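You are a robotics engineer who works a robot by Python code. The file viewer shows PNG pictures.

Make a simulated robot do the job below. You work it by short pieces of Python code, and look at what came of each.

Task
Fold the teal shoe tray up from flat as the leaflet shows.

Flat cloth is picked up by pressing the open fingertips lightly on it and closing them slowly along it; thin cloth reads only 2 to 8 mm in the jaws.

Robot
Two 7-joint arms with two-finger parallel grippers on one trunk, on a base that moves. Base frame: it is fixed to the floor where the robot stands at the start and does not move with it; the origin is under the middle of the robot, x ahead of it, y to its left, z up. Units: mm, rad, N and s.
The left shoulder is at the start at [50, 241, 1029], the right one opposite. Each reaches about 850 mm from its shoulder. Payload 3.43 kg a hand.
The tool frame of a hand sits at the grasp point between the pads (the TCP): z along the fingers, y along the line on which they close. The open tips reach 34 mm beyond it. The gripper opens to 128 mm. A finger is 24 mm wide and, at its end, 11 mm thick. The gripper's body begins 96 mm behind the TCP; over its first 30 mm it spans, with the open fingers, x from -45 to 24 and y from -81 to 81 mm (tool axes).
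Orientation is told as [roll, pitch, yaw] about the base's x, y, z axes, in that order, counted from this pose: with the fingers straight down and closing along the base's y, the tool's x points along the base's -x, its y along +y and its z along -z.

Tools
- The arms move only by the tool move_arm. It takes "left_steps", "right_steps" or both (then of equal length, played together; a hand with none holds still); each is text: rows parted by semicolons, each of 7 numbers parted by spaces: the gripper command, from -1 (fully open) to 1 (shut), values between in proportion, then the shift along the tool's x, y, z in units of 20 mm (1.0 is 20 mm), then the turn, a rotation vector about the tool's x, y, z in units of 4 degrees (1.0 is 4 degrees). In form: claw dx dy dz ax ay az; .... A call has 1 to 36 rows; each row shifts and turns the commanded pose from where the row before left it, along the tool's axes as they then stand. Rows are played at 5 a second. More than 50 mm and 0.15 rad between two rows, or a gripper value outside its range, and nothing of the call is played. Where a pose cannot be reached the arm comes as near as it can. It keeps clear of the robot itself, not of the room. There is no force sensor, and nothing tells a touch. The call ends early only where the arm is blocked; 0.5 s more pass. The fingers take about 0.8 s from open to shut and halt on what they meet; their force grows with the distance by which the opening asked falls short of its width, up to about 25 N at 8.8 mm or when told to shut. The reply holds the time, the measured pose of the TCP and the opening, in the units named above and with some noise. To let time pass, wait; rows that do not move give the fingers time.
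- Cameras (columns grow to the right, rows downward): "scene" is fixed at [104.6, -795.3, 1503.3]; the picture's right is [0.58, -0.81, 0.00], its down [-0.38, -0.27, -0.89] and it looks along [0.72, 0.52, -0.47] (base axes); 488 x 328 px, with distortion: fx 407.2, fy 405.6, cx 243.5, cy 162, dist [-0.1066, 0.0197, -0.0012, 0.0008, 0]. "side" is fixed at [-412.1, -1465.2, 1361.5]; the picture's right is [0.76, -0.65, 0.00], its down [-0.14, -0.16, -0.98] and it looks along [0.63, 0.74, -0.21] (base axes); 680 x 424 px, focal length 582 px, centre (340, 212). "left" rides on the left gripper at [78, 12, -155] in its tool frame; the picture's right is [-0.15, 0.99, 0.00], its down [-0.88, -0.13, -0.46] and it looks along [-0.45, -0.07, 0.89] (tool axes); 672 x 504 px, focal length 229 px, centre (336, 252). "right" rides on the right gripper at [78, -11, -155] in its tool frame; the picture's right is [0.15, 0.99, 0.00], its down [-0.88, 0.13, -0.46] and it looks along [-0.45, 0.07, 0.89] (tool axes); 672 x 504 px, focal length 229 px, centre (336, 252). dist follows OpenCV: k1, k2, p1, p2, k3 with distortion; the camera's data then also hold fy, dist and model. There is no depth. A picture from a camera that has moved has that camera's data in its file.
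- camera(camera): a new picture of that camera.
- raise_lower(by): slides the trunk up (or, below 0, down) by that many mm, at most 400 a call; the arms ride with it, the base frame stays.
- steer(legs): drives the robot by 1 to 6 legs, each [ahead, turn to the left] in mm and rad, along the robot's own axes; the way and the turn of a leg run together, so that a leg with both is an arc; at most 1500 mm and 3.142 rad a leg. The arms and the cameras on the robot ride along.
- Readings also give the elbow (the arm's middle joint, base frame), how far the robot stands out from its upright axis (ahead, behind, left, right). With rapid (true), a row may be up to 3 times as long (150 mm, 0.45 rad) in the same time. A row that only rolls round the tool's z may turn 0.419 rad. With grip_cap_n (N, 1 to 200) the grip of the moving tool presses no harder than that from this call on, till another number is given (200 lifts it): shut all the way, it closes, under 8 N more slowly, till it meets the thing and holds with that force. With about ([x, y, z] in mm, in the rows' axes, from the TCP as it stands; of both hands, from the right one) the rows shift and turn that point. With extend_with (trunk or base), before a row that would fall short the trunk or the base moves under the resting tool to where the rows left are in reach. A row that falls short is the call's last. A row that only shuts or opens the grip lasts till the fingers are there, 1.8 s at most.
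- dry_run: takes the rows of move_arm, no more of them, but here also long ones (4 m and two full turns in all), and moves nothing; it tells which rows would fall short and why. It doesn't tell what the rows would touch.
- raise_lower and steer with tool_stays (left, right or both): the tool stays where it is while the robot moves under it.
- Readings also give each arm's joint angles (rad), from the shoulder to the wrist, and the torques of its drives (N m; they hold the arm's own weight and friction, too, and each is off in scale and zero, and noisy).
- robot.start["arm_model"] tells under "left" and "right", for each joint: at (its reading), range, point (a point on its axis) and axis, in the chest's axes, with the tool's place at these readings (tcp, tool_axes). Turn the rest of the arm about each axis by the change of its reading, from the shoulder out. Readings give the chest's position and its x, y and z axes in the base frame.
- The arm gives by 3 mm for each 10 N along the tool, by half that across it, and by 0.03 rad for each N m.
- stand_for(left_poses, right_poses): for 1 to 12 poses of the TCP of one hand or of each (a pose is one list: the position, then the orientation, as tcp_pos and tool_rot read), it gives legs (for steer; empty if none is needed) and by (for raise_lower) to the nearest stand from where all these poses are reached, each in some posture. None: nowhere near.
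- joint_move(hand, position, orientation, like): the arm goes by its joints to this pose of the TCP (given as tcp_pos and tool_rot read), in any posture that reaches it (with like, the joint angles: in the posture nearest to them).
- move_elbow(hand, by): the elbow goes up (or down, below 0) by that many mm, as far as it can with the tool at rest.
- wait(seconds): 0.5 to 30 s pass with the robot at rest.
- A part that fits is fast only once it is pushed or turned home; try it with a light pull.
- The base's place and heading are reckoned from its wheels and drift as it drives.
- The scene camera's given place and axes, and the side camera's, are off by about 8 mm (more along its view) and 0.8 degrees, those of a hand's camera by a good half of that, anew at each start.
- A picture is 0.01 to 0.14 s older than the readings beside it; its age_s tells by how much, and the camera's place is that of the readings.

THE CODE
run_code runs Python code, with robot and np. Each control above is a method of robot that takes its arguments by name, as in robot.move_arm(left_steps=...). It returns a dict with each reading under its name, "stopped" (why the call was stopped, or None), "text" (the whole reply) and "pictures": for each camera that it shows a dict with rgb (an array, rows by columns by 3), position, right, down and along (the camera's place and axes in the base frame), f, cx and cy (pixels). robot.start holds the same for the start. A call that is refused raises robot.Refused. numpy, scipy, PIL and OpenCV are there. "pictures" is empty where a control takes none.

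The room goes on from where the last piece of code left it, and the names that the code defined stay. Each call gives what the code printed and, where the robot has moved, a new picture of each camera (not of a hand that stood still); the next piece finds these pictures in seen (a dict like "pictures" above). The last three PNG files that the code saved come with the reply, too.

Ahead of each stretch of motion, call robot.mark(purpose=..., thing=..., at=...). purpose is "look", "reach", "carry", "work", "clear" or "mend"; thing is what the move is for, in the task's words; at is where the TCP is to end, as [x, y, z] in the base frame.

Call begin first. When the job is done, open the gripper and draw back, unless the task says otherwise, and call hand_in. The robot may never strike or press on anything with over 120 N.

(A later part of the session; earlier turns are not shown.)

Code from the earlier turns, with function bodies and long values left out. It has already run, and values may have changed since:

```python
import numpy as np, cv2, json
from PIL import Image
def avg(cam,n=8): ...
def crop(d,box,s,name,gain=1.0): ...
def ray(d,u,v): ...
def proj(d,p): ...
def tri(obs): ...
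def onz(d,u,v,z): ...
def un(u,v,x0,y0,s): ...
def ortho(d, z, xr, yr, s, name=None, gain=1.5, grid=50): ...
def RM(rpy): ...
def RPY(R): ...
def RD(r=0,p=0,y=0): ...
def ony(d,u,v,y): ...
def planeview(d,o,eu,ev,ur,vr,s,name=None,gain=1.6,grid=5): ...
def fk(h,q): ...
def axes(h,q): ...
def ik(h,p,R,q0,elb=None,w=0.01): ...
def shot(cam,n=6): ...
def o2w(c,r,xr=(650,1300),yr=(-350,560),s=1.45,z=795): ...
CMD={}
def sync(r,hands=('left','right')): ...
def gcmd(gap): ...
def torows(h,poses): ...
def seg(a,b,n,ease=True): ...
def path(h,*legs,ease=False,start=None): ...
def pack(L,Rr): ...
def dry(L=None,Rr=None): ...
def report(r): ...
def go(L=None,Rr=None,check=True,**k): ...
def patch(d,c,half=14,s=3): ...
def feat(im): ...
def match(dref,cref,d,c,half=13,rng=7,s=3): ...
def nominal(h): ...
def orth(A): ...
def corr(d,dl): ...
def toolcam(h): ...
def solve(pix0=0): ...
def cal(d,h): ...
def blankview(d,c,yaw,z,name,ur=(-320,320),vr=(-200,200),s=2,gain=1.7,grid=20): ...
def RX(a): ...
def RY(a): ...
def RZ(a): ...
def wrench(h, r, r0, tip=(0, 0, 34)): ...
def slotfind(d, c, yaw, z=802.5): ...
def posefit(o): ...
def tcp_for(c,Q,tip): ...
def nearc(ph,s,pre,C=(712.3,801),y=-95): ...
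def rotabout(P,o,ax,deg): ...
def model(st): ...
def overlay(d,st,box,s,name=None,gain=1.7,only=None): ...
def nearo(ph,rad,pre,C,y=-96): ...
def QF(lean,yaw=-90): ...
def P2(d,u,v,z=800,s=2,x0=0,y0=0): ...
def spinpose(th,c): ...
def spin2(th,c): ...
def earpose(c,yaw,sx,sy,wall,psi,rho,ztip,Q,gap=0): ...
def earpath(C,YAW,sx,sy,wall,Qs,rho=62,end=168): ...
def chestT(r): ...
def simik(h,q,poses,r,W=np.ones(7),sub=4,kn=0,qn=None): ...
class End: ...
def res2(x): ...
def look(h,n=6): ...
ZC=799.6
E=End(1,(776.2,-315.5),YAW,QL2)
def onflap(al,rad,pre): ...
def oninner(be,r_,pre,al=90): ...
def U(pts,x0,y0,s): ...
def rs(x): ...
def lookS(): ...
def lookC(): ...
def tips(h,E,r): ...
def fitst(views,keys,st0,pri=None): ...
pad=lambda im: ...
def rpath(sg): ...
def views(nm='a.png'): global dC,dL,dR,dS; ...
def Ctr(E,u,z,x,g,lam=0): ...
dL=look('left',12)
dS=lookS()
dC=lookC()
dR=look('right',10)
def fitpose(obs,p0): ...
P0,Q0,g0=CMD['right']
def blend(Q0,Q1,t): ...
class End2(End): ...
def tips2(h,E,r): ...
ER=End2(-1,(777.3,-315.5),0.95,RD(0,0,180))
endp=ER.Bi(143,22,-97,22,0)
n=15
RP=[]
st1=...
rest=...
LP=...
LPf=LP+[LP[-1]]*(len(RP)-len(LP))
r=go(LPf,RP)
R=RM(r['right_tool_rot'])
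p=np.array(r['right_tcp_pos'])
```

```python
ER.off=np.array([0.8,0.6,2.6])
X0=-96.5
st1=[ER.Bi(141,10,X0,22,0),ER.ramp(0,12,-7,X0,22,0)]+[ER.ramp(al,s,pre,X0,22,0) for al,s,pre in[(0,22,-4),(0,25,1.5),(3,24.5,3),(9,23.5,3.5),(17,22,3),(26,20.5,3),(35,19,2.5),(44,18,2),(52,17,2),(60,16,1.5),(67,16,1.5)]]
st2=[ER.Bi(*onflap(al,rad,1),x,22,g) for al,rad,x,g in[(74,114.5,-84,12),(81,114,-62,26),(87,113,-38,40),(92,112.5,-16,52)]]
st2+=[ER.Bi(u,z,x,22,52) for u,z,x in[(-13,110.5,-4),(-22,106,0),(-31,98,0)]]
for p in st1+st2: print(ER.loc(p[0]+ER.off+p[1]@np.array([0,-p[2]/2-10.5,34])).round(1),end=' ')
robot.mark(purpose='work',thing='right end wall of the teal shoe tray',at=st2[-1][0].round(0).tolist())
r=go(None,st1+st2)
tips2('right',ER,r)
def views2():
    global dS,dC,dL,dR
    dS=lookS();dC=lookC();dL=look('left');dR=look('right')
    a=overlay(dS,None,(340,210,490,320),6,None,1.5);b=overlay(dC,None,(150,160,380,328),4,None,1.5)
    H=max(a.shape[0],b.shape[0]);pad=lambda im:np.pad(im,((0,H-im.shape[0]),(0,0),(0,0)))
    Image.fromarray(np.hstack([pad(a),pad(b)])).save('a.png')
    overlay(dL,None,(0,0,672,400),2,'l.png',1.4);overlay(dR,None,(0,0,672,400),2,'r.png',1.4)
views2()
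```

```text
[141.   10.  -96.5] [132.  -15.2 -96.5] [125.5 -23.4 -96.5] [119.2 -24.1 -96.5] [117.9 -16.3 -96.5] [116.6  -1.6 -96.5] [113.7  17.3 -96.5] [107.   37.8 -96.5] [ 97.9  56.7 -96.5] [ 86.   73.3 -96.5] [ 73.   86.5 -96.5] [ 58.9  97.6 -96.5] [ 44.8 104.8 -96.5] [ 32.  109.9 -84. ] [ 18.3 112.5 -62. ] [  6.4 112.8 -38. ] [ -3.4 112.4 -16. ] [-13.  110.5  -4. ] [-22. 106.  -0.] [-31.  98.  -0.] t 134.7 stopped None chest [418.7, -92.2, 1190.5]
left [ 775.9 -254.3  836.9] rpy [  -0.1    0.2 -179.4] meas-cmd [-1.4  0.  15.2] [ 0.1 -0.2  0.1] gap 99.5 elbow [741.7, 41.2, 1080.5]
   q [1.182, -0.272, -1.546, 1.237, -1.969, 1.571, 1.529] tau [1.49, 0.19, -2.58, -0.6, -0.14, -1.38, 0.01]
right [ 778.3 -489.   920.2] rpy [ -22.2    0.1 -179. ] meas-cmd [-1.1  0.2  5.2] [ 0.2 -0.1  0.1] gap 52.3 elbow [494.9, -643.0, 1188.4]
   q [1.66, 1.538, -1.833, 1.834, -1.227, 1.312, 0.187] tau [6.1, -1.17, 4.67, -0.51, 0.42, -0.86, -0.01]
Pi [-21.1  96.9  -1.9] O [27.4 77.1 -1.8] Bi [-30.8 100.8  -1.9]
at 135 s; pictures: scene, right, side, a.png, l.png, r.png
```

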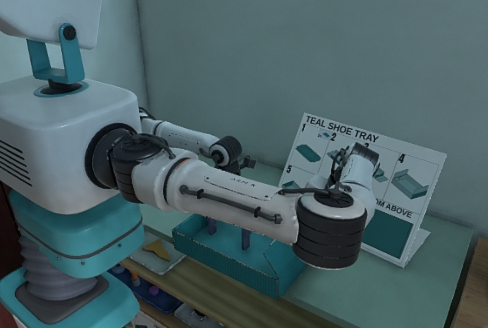

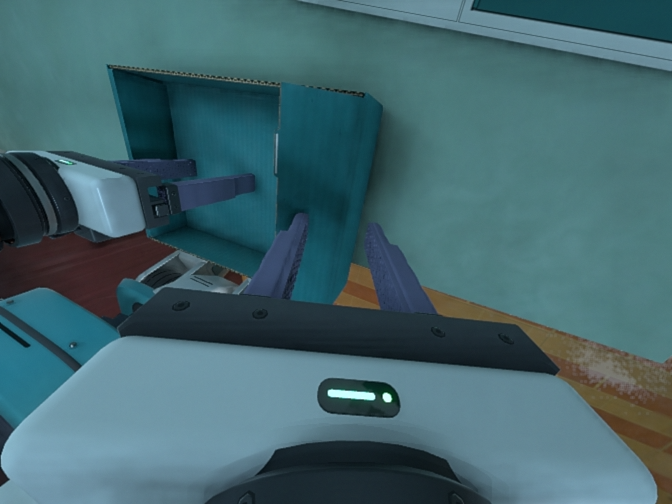

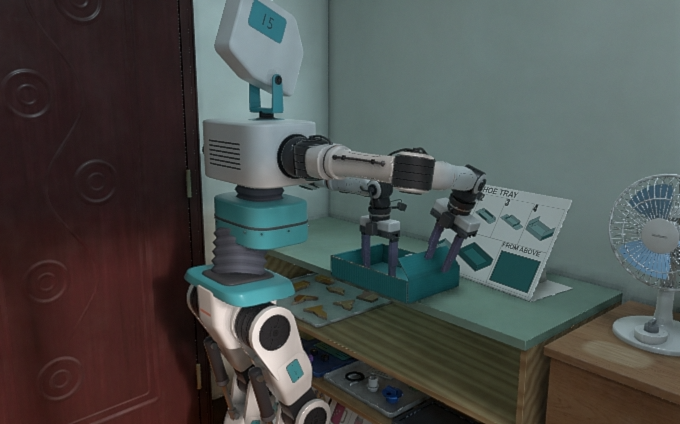

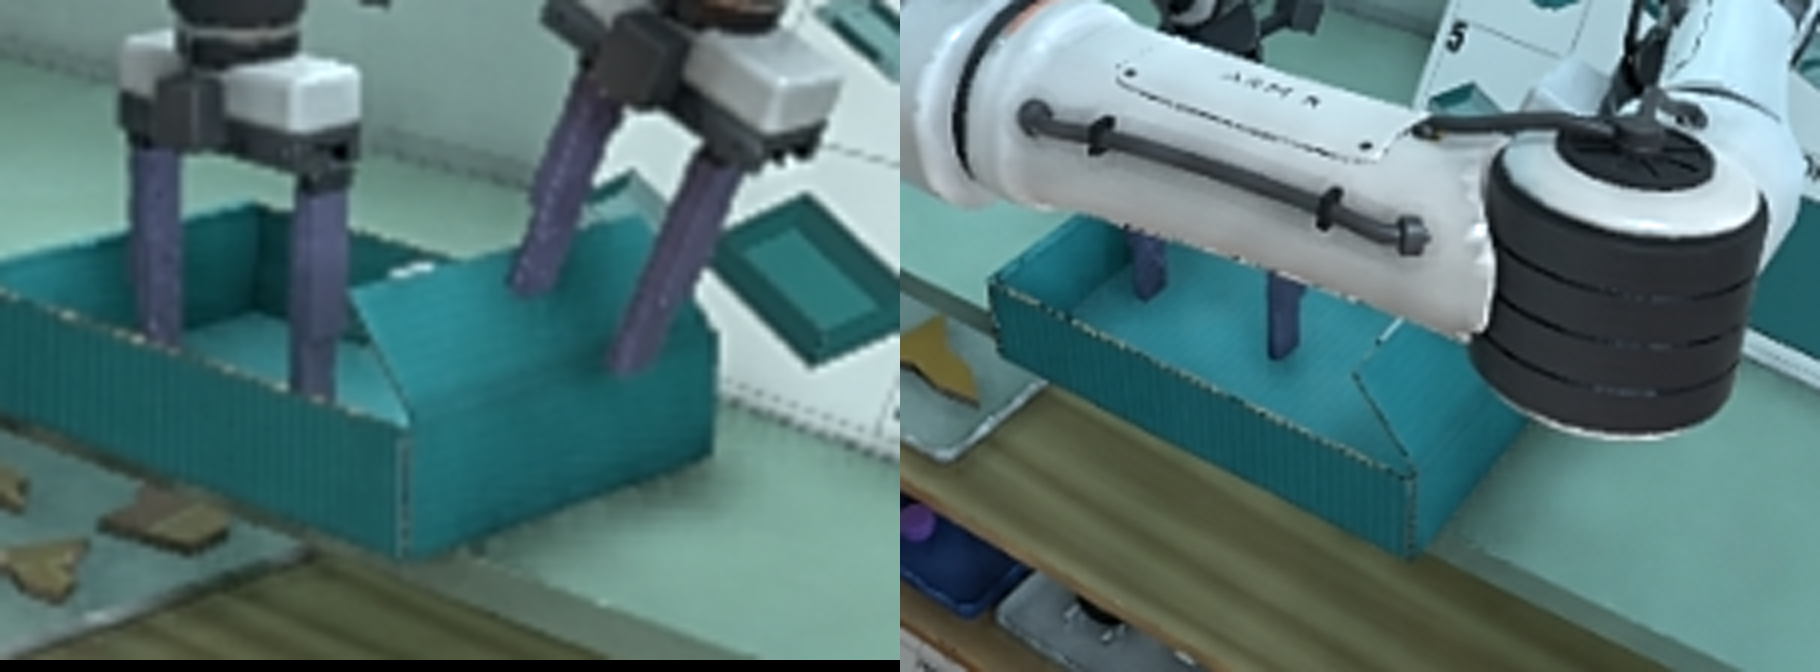

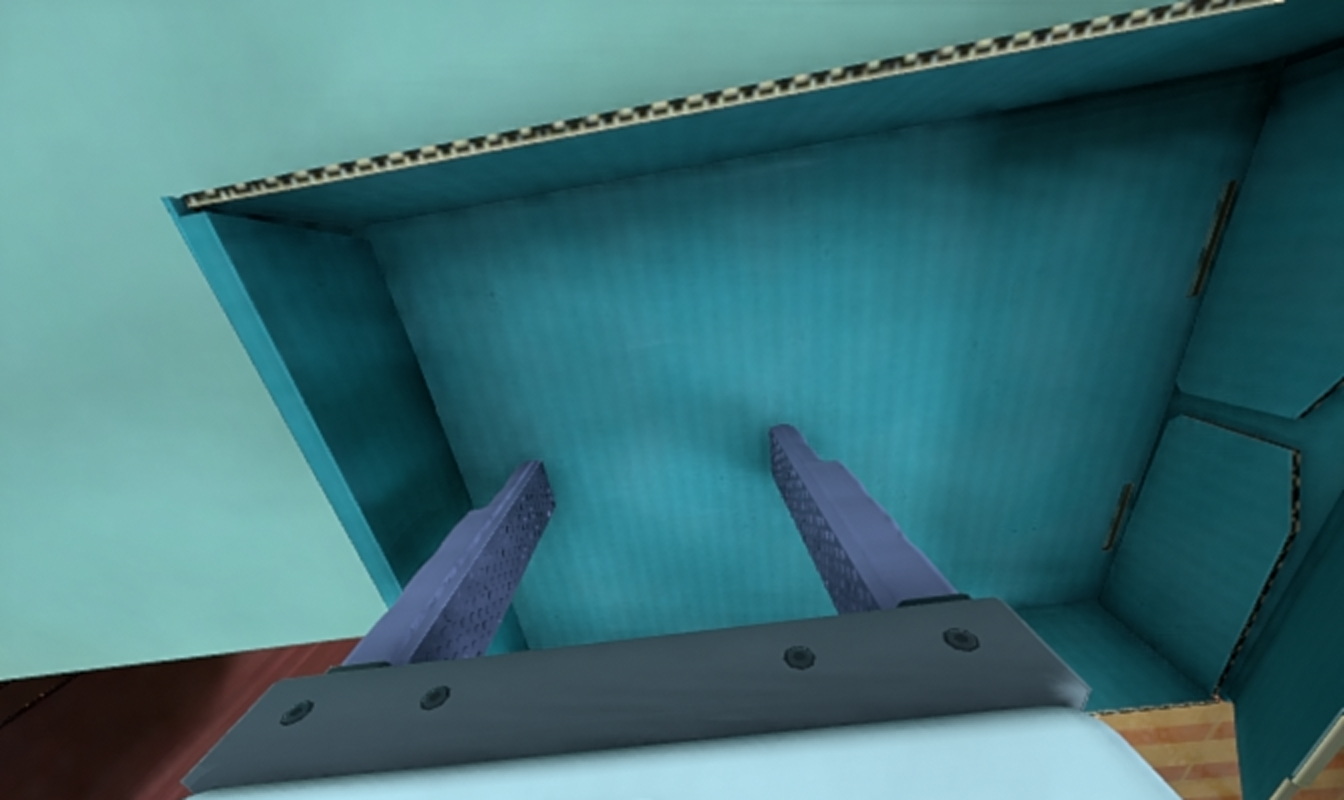

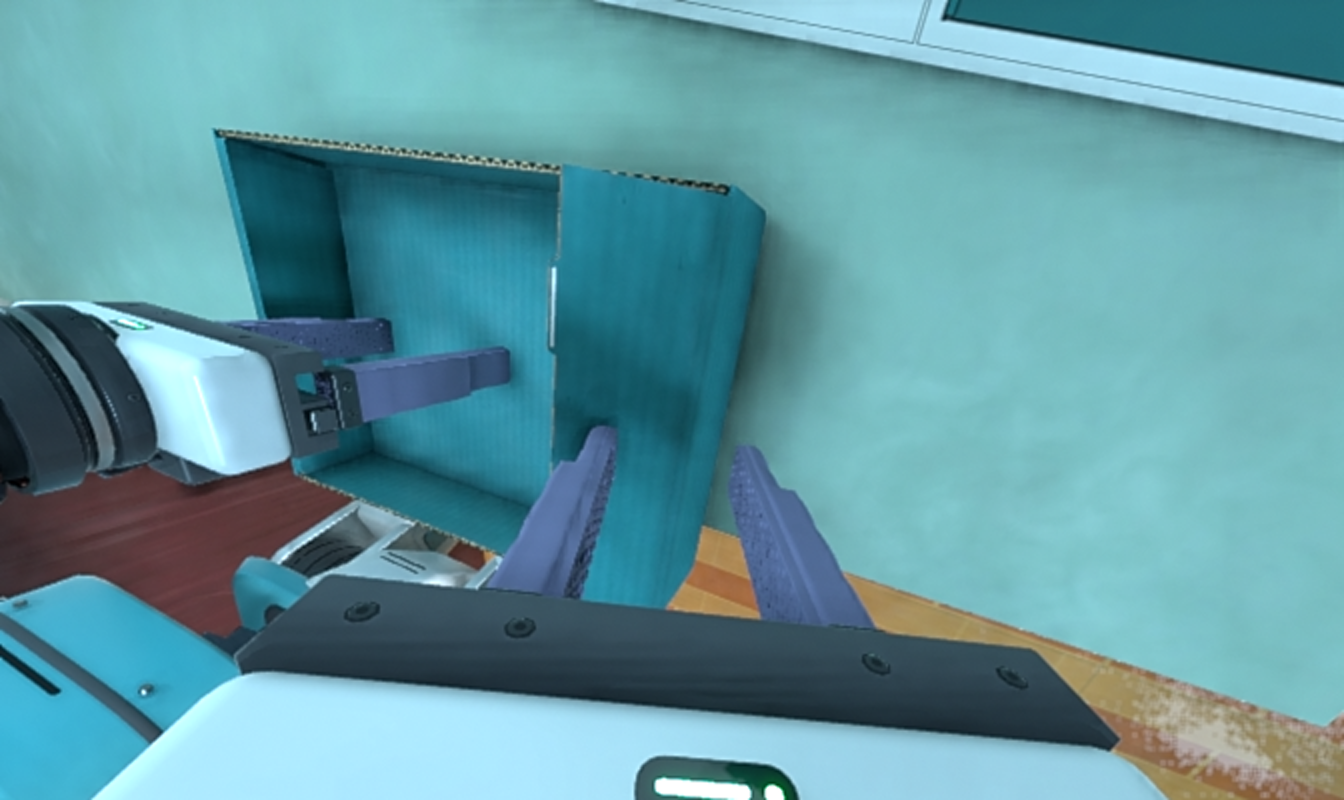

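```python
ER.off=np.array([-0.3,0.4,2.4])
Rr=[ER.Pi(u,z,0,lam,g) for u,z,lam,g in[(-27,86.5,22,52),(-31,77.5,22,48),(-32.5,68.5,22,43),(-32,60,20,38.5),(-30.3,52,16,35),(-28.8,44,11,32),(-29,35,6,32),(-29,26,2,32),(-28,17,-2,32),(-27.5,10,-5,35.2),(-26.5,7,-6,35.2)]]
Rr+=[Ctr(ER,-8.5,8.5,0,22,-6),Ctr(ER,-5,7.5,0,8,-6),Ctr(ER,-1.6,6.5,0,0,-6),Ctr(ER,-1.0,6.5,0,0,-6),Ctr(ER,-1.0,6.5,0,0,-6)]
robot.mark(purpose='work',thing='right inner wall of the teal shoe tray (roll over the ears)',at=Rr[-1][0].round(0).tolist())
r=go(None,Rr)
tips2('right',ER,r)
views2()
overlay(dR,None,(290,30,410,260),5,'z.png',1.8)
```

```text
t 139.5 stopped None chest [418.6, -91.7, 1190.6]
left [ 775.9 -254.3  836.9] rpy [  -0.1    0.2 -179.4] meas-cmd [-1.4  0.  15.2] [ 0.1 -0.2  0.1] gap 99.5 elbow [740.9, 40.0, 1079.9]
   q [1.182, -0.274, -1.546, 1.236, -1.969, 1.571, 1.527] tau [1.46, 0.22, -2.69, -0.87, -0.03, -1.09, 0.01]
right [ 781.2 -465.6  848.3] rpy [   3.3    0.1 -179.1] meas-cmd [1.1 3.2 8.7] [ 2.7 -0.1 -0.1] gap 19.7 elbow [562.1, -630.1, 1182.2]
   q [1.585, 1.306, -1.963, 2.03, -1.784, 1.272, 0.742] tau [5.24, -0.43, 1.86, -1.75, -1.33, 0.73, 0.04]
Pi [-15.2  12.1   1.5] O [ 4.4 13.2  1.5] Bi [-25.7  11.5   1.5]
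at 140 s; pictures: scene, right, side, l.png, r.png, z.png
```

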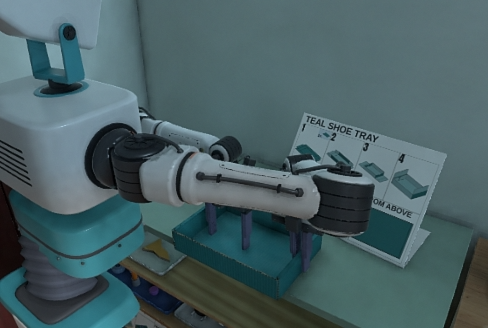

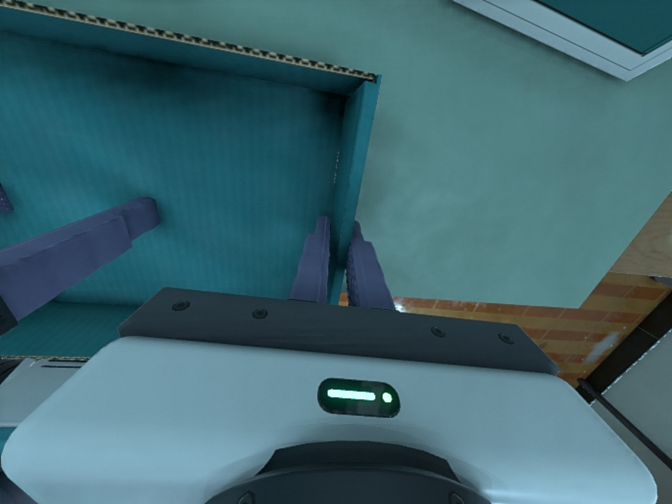

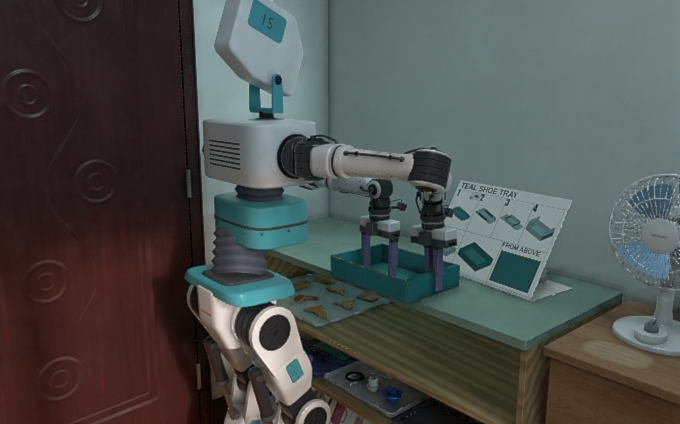

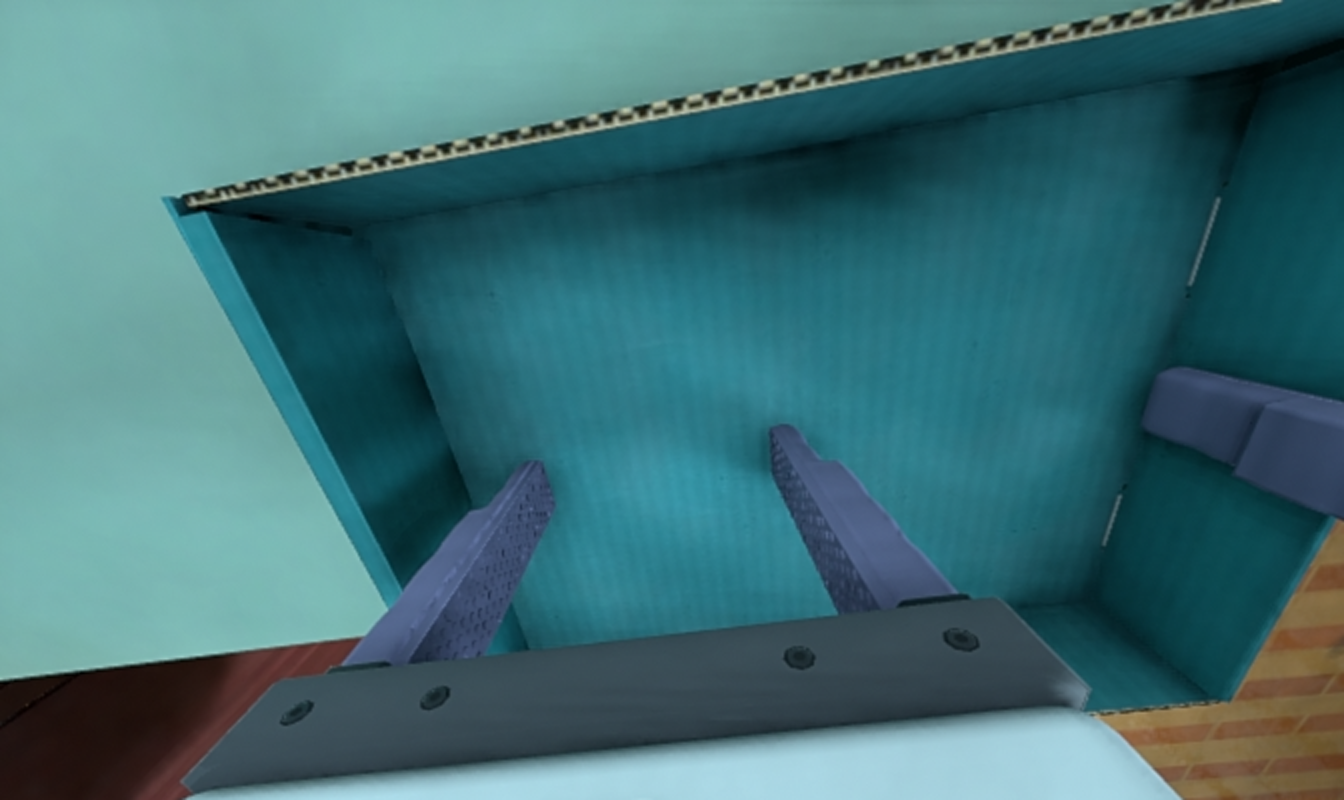

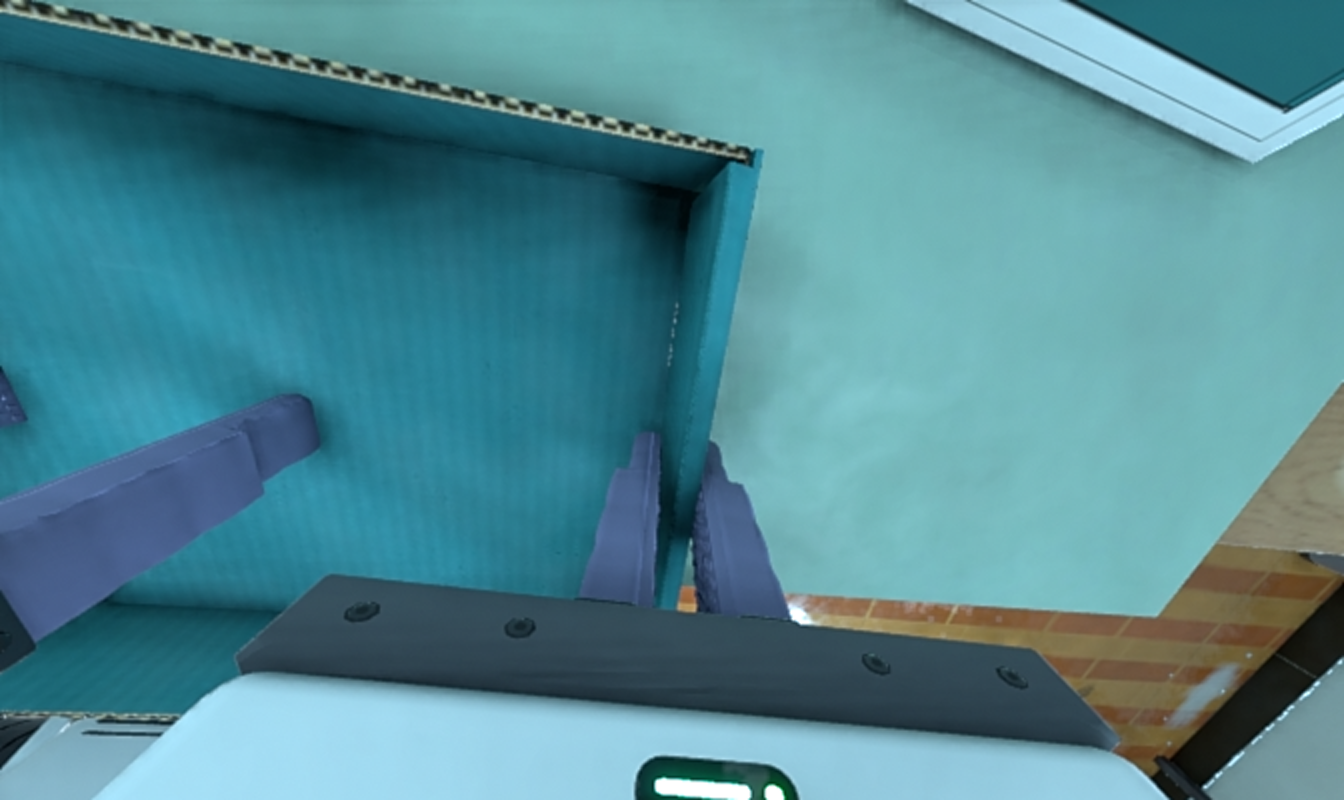

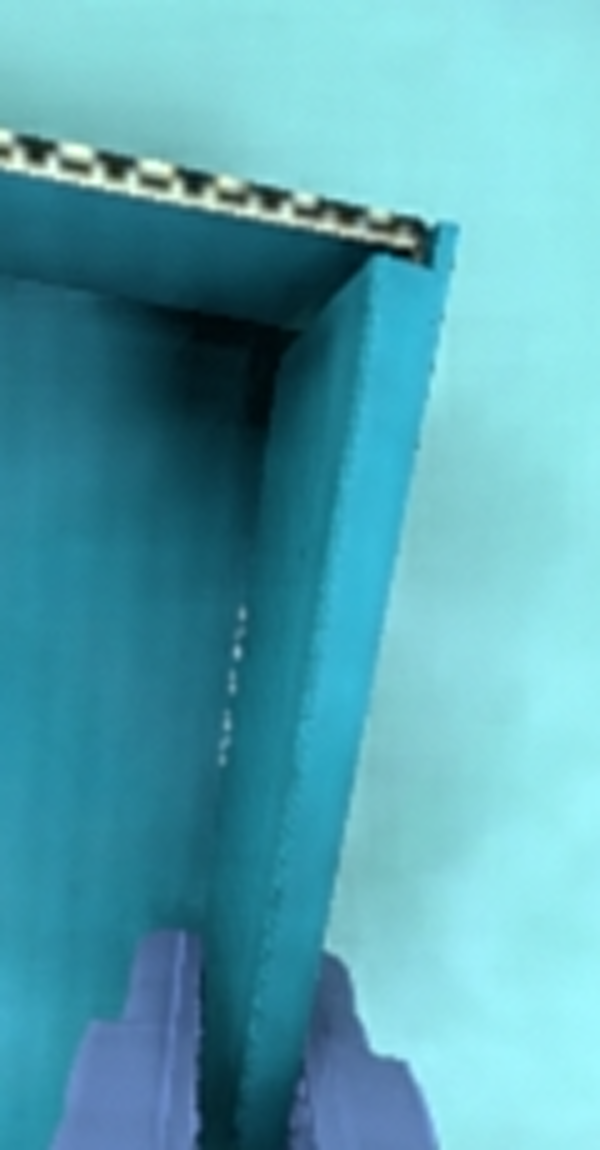

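```python
Rr=[Ctr(ER,u,z,0,0,-6) for u,z in[(-0.5,10),(0.5,13.5),(1.2,15.5),(1.2,15.5)]]
robot.mark(purpose='work',thing='right inner wall of the teal shoe tray (tabs to the slots)',at=Rr[-1][0].round(0).tolist())
r=go(None,Rr)
tips2('right',ER,r)
dL0=dL;dR0=dR;dL=look('left',10);dR=look('right',10)
Image.fromarray(np.hstack([overlay(dR0,None,(290,30,410,260),5,None,1.8),overlay(dR,None,(290,30,410,260),5,None,1.8)])).save('z.png')
Image.fromarray(np.hstack([overlay(dL0,None,(520,60,660,300),5,None,2.2),overlay(dL,None,(520,60,660,300),5,None,2.2)])).save('l.png')
```

```text
t 141.2 stopped None chest [418.5, -90.6, 1191.0]
left [ 776.  -254.2  837.2] rpy [   0.2    0.1 -179.3] meas-cmd [-1.3  0.1 15.5] [-0.2 -0.1  0.1] gap 99.5 elbow [745.5, 44.3, 1082.8]
   q [1.182, -0.269, -1.545, 1.244, -1.969, 1.569, 1.531] tau [1.13, 0.25, -2.56, -0.94, -0.44, -1.57, -0.03]
right [ 781.8 -469.   848.4] rpy [   3.9    0.2 -179. ] meas-cmd [ 1.6  2.  -0.2] [ 2.1 -0.2  0.1] gap 10.9 elbow [558.5, -630.9, 1182.5]
   q [1.587, 1.316, -1.958, 2.037, -1.792, 1.281, 0.738] tau [10.61, 0.02, 5.81, -0.52, -1.23, 1.62, -0.16]
Pi [-7.1 12.4  2.1] O [ 3.8 13.1  2.1] Bi [-17.5  11.7   2.1]
at 141 s; pictures: scene, side, z.png, l.png
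```

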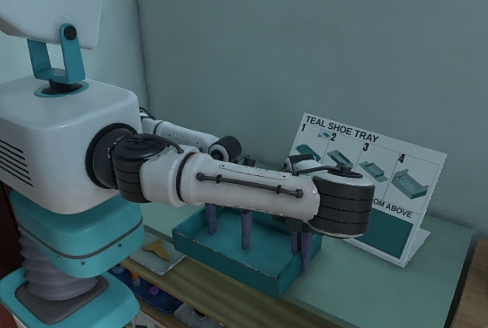

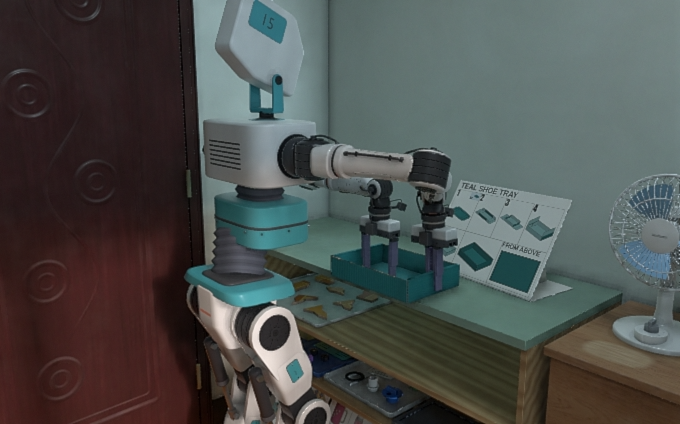

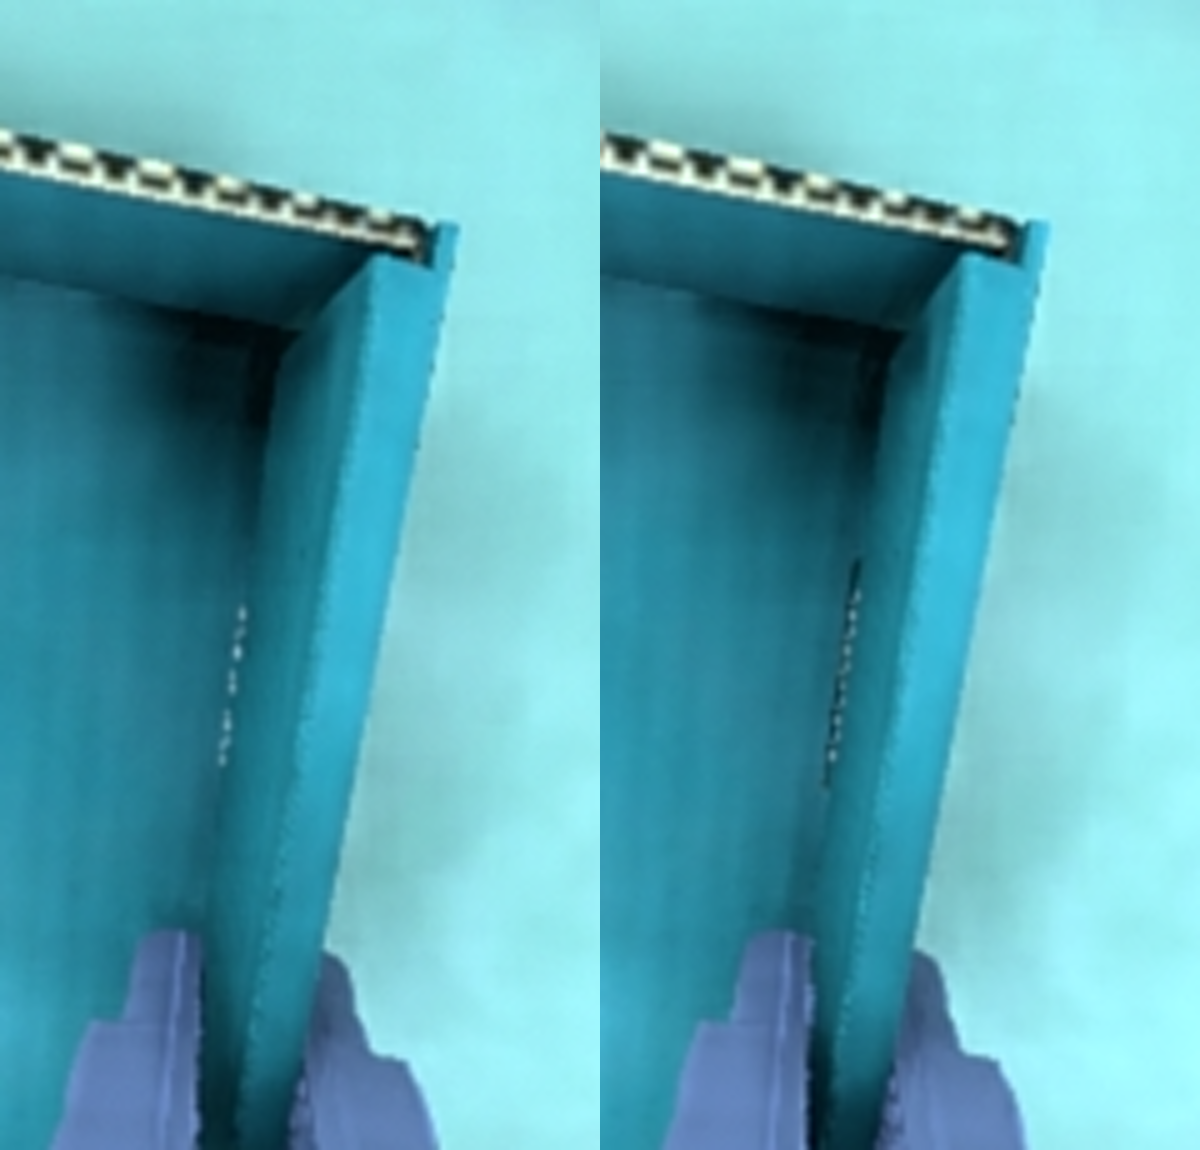

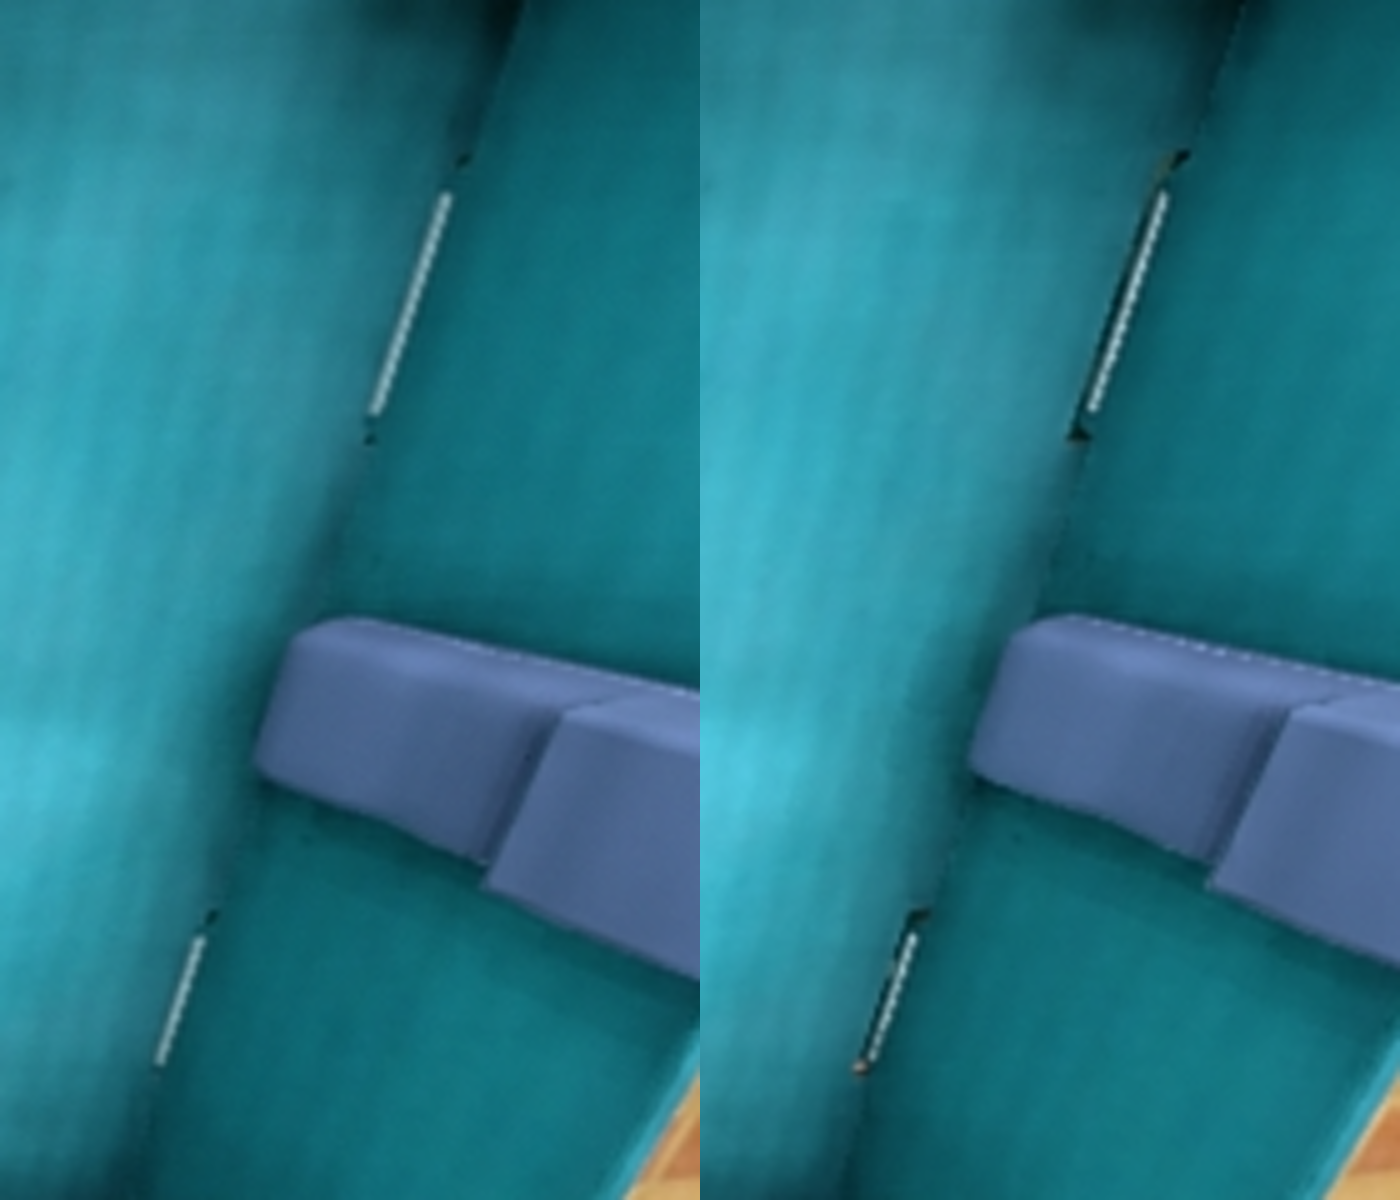

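```python
Rr=[Ctr(ER,u,z,1,0,lam) for u,z,lam in[(0.5,9,-5.5),(0,3,-5),(-0.8,-3,-4),(-1.3,-8,-3),(-1.5,-12,-2.5),(-1.5,-12,-2.5)]]
robot.mark(purpose='work',thing='right inner wall of the teal shoe tray (press tabs home)',at=[781,-469,838])
r=go(None,Rr)
tips2('right',ER,r)
dL0=dL;dR0=dR;dL=look('left',10);dR=look('right',10)
Image.fromarray(np.hstack([overlay(dR0,None,(290,30,410,260),5,None,1.8),overlay(dR,None,(290,30,410,260),5,None,1.8)])).save('z.png')
Image.fromarray(np.hstack([overlay(dL0,None,(520,60,660,300),5,None,2.2),overlay(dL,None,(520,60,660,300),5,None,2.2)])).save('l.png')
```

```text
t 142.5 stopped None chest [416.4, -90.5, 1190.2]
left [ 775.8 -254.4  836.9] rpy [   0.     0.4 -179.3] meas-cmd [-1.5 -0.1 15.2] [ 0.  -0.4  0.2] gap 99.5 elbow [742.7, 41.0, 1080.0]
   q [1.182, -0.276, -1.546, 1.232, -1.97, 1.569, 1.525] tau [1.51, -0.32, -2.97, -0.9, 0.3, -0.58, 0.01]
right [ 783.6 -469.9  836.7] rpy [   0.9    0.7 -179.3] meas-cmd [ 2.4  0.5 15.4] [ 1.6 -0.7 -0.2] gap 9.3 elbow [557.2, -627.6, 1179.4]
   q [1.546, 1.325, -1.953, 1.995, -1.768, 1.21, 0.686] tau [0.77, -1.76, -0.8, -1.03, -0.77, -0.64, -0.19]
Pi [-7.1  0.9  4.2] O [2.2 1.1 4.1] Bi [-17.6   0.8   4.2]
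at 142 s; pictures: scene, right, side, z.png, l.png
```

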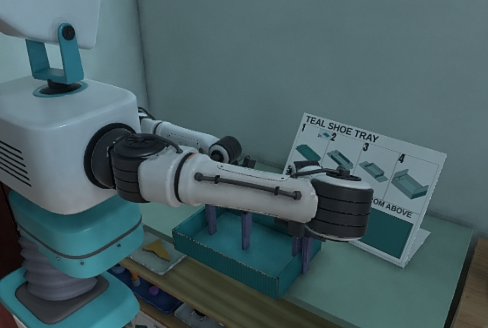

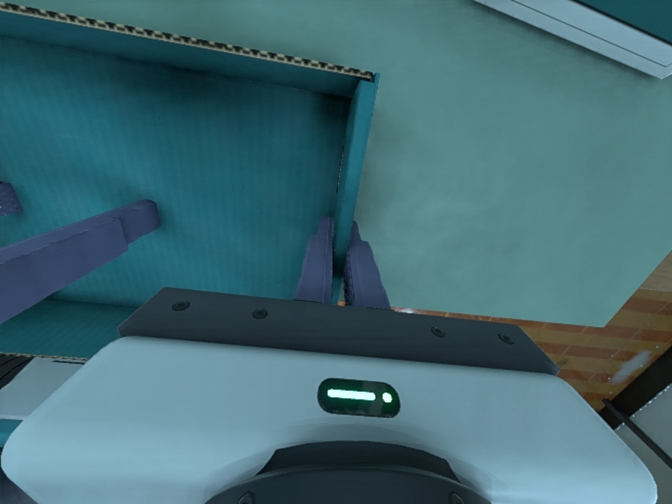

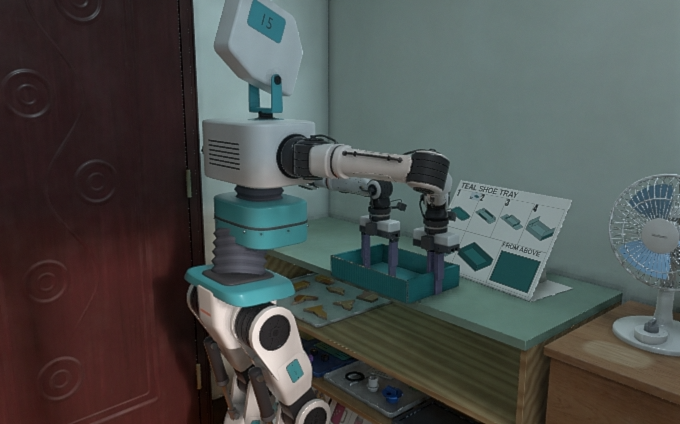

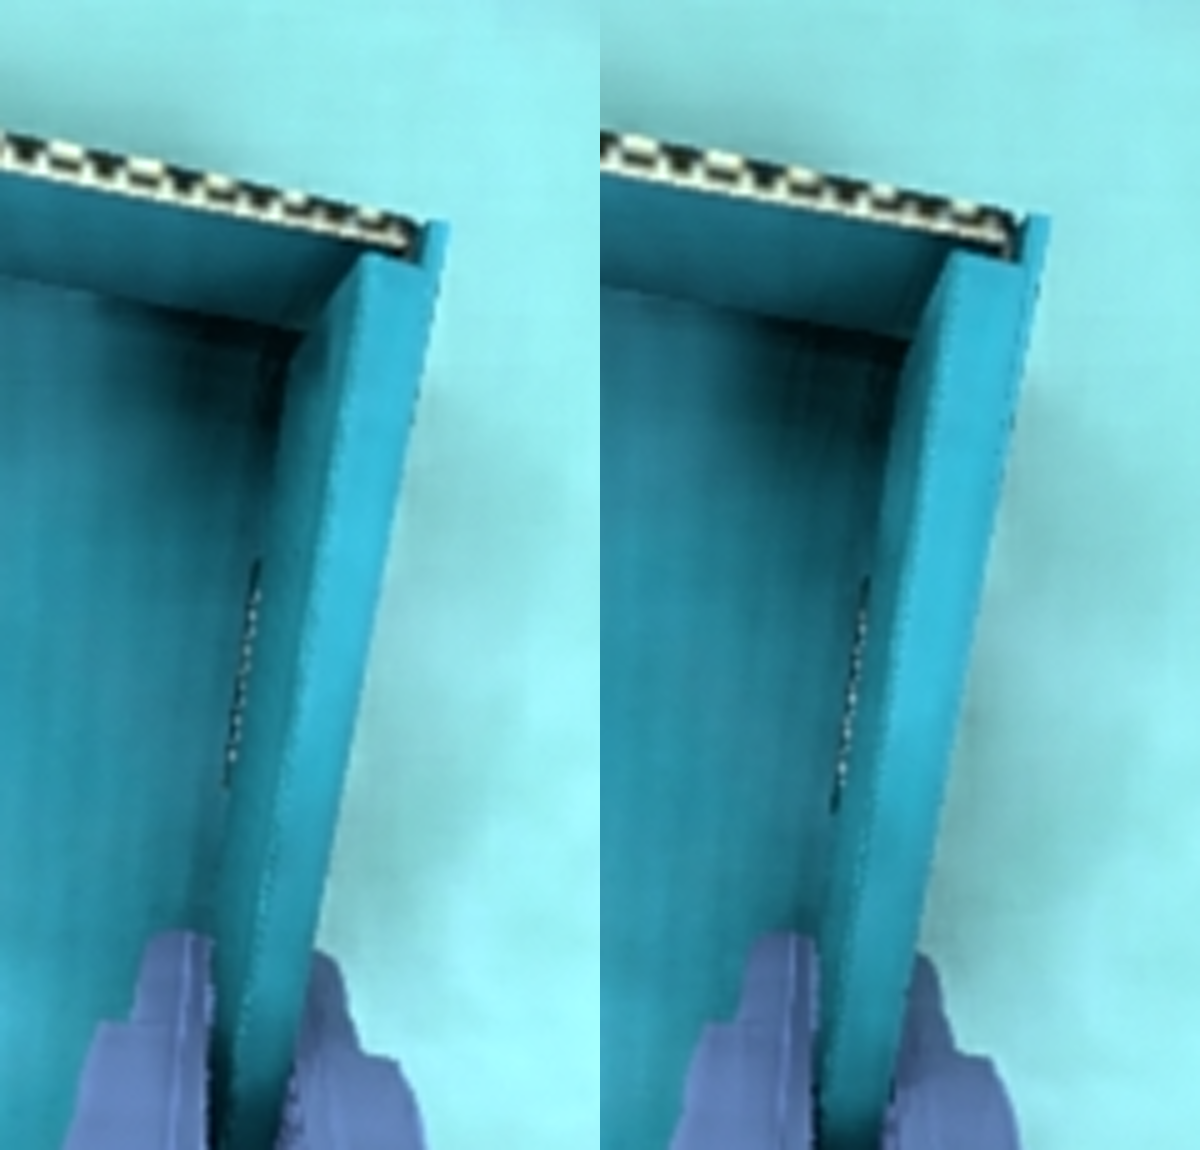

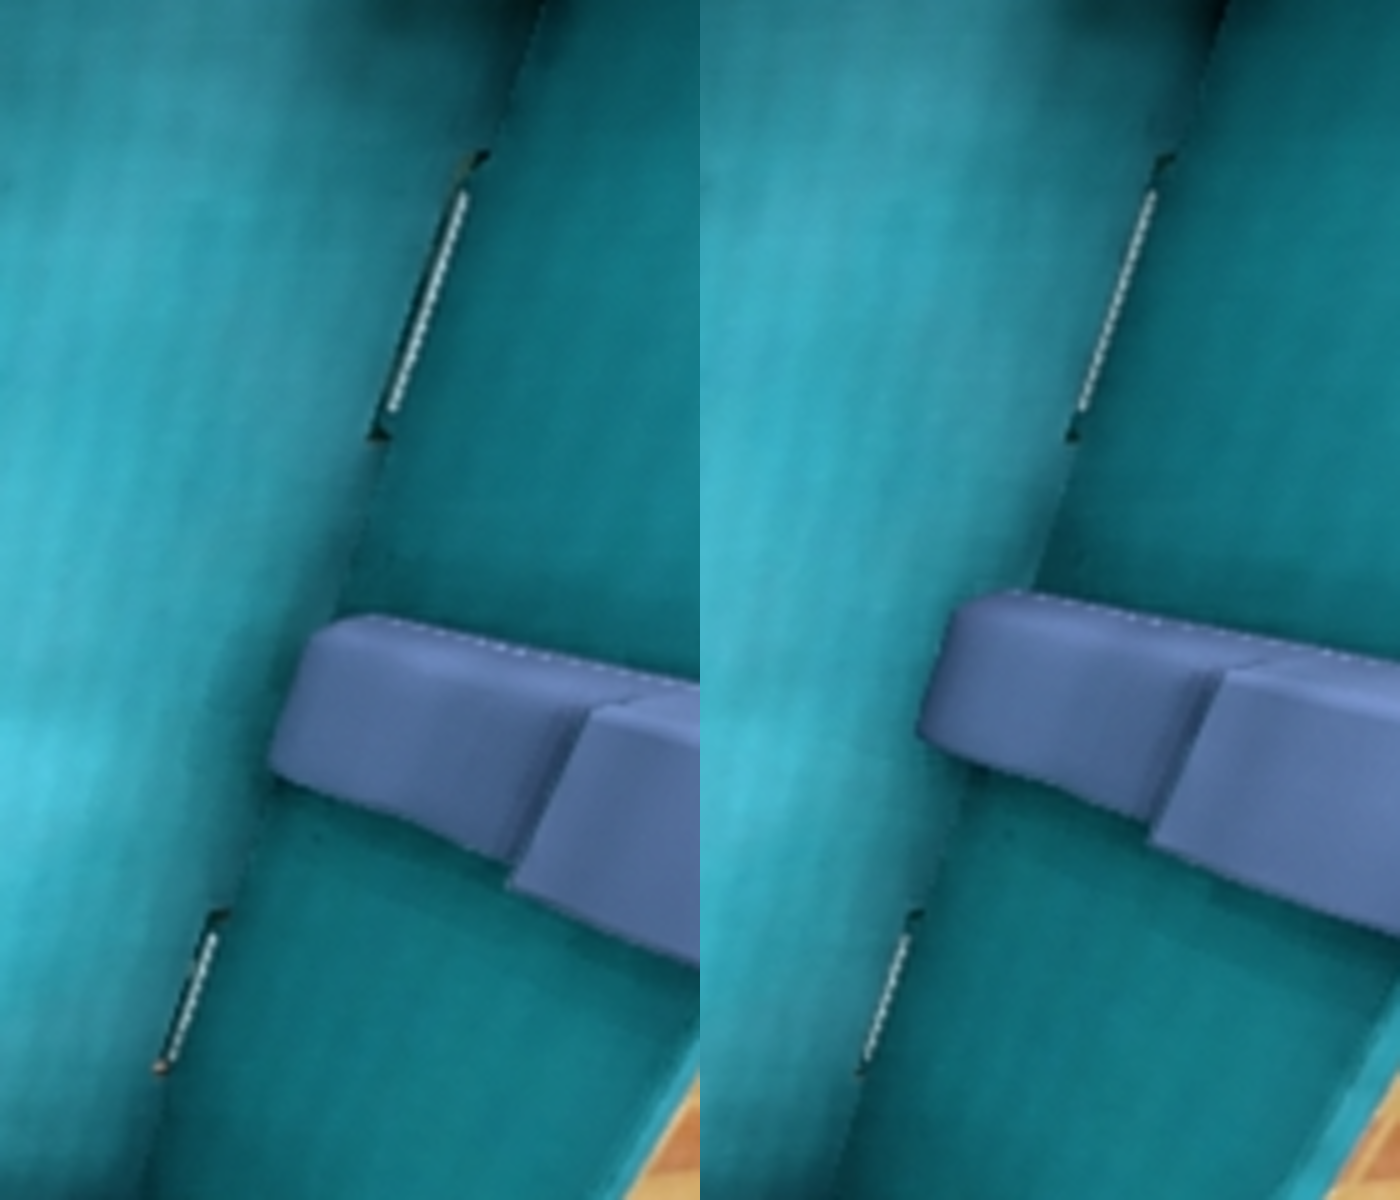

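```python
PL0=CMD['left'][0].copy();QLc=CMD['left'][1]
dxs=[0,3,11,23,35,43,46,46]
L=[[PL0+ER.ex*d+[0,0,dz],QLc,100] for d,dz in zip(dxs,[7,9,9,9,9,9,9,7])]
Rr=[Ctr(ER,-2.3,z,3+d,0,lam) for d,z,lam in zip(dxs,[-3,1,1,1,1,1,1,1],[-1.5,-1,-1,-1,-1,-1,-1,-1])]
robot.mark(purpose='carry',thing='teal shoe tray (fully back onto the shelf)',at=Rr[-1][0].round(0).tolist())
r=go(L,Rr)
R2=[Ctr(ER,-2.3,1.5,49,28,-.5),Ctr(ER,-2.3,4,49,32,0),Ctr(ER,-2.3,16,49,32,0),Ctr(ER,-2.3,38,48,32,0),Ctr(ER,-2,60,47,32,0),Ctr(ER,1,73,46,32,0),Ctr(ER,9,75,46,32,0),ER.Pi(-2.2,72,46,0,32)]
robot.mark(purpose='reach',thing='top of the right end wall of the teal shoe tray',at=R2[-1][0].round(0).tolist())
r=go(None,R2)
tips2('right',ER,r)
views2()
```

```text
t 144.8 stopped None chest [417.7, -93.1, 1191.3]
left [ 819.4 -254.7  836.8] rpy [   0.1   -0.1 -178.9] meas-cmd [-3.9 -1.2  8.1] [-0.1  0.1  0.5] gap 99.3 elbow [750.0, 33.3, 1105.9]
   q [1.271, -0.298, -1.602, 1.059, -1.847, 1.484, 1.401] tau [7.87, 0.99, 0.97, -0.51, -1.11, -0.42, -0.19]
right [ 831.5 -471.   837.2] rpy [   0.7    0.1 -178.6] meas-cmd [ 2.3 -1.3  2.9] [ 0.3 -0.1  0.5] gap 8.8 elbow [594.2, -618.8, 1181.3]
   q [1.552, 1.199, -1.93, 1.824, -1.688, 1.211, 0.614] tau [10.05, 0.33, 4.99, 0.15, 0.05, -0.09, 0.08]
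t 146.6 stopped None chest [418.0, -92.4, 1188.9]
left [ 819.4 -254.7  836.8] rpy [   0.1   -0.1 -179. ] meas-cmd [-3.9 -1.2  8.1] [-0.1  0.1  0.4] gap 99.3 elbow [747.8, 31.8, 1103.4]
   q [1.272, -0.298, -1.599, 1.061, -1.845, 1.487, 1.403] tau [7.64, 0.94, 0.65, -0.62, -1.12, -0.35, -0.16]
right [ 826.1 -485.3  907.8] rpy [   0.     0.2 -179.1] meas-cmd [-0.3  1.1  2.5] [ 0.  -0.2 -0.1] gap 31.8 elbow [569.2, -628.7, 1198.4]
   q [1.716, 1.29, -1.887, 1.871, -1.585, 1.388, 0.55] tau [8.55, -0.94, 4.85, -1.33, -0.08, -0.02, -0.03]
Pi [-2.8 72.1 46.1] O [29.  72.1 46.1] Bi [-13.3  72.1  46.1]
at 147 s; pictures: scene, right, left, side, a.png, l.png, r.png
```

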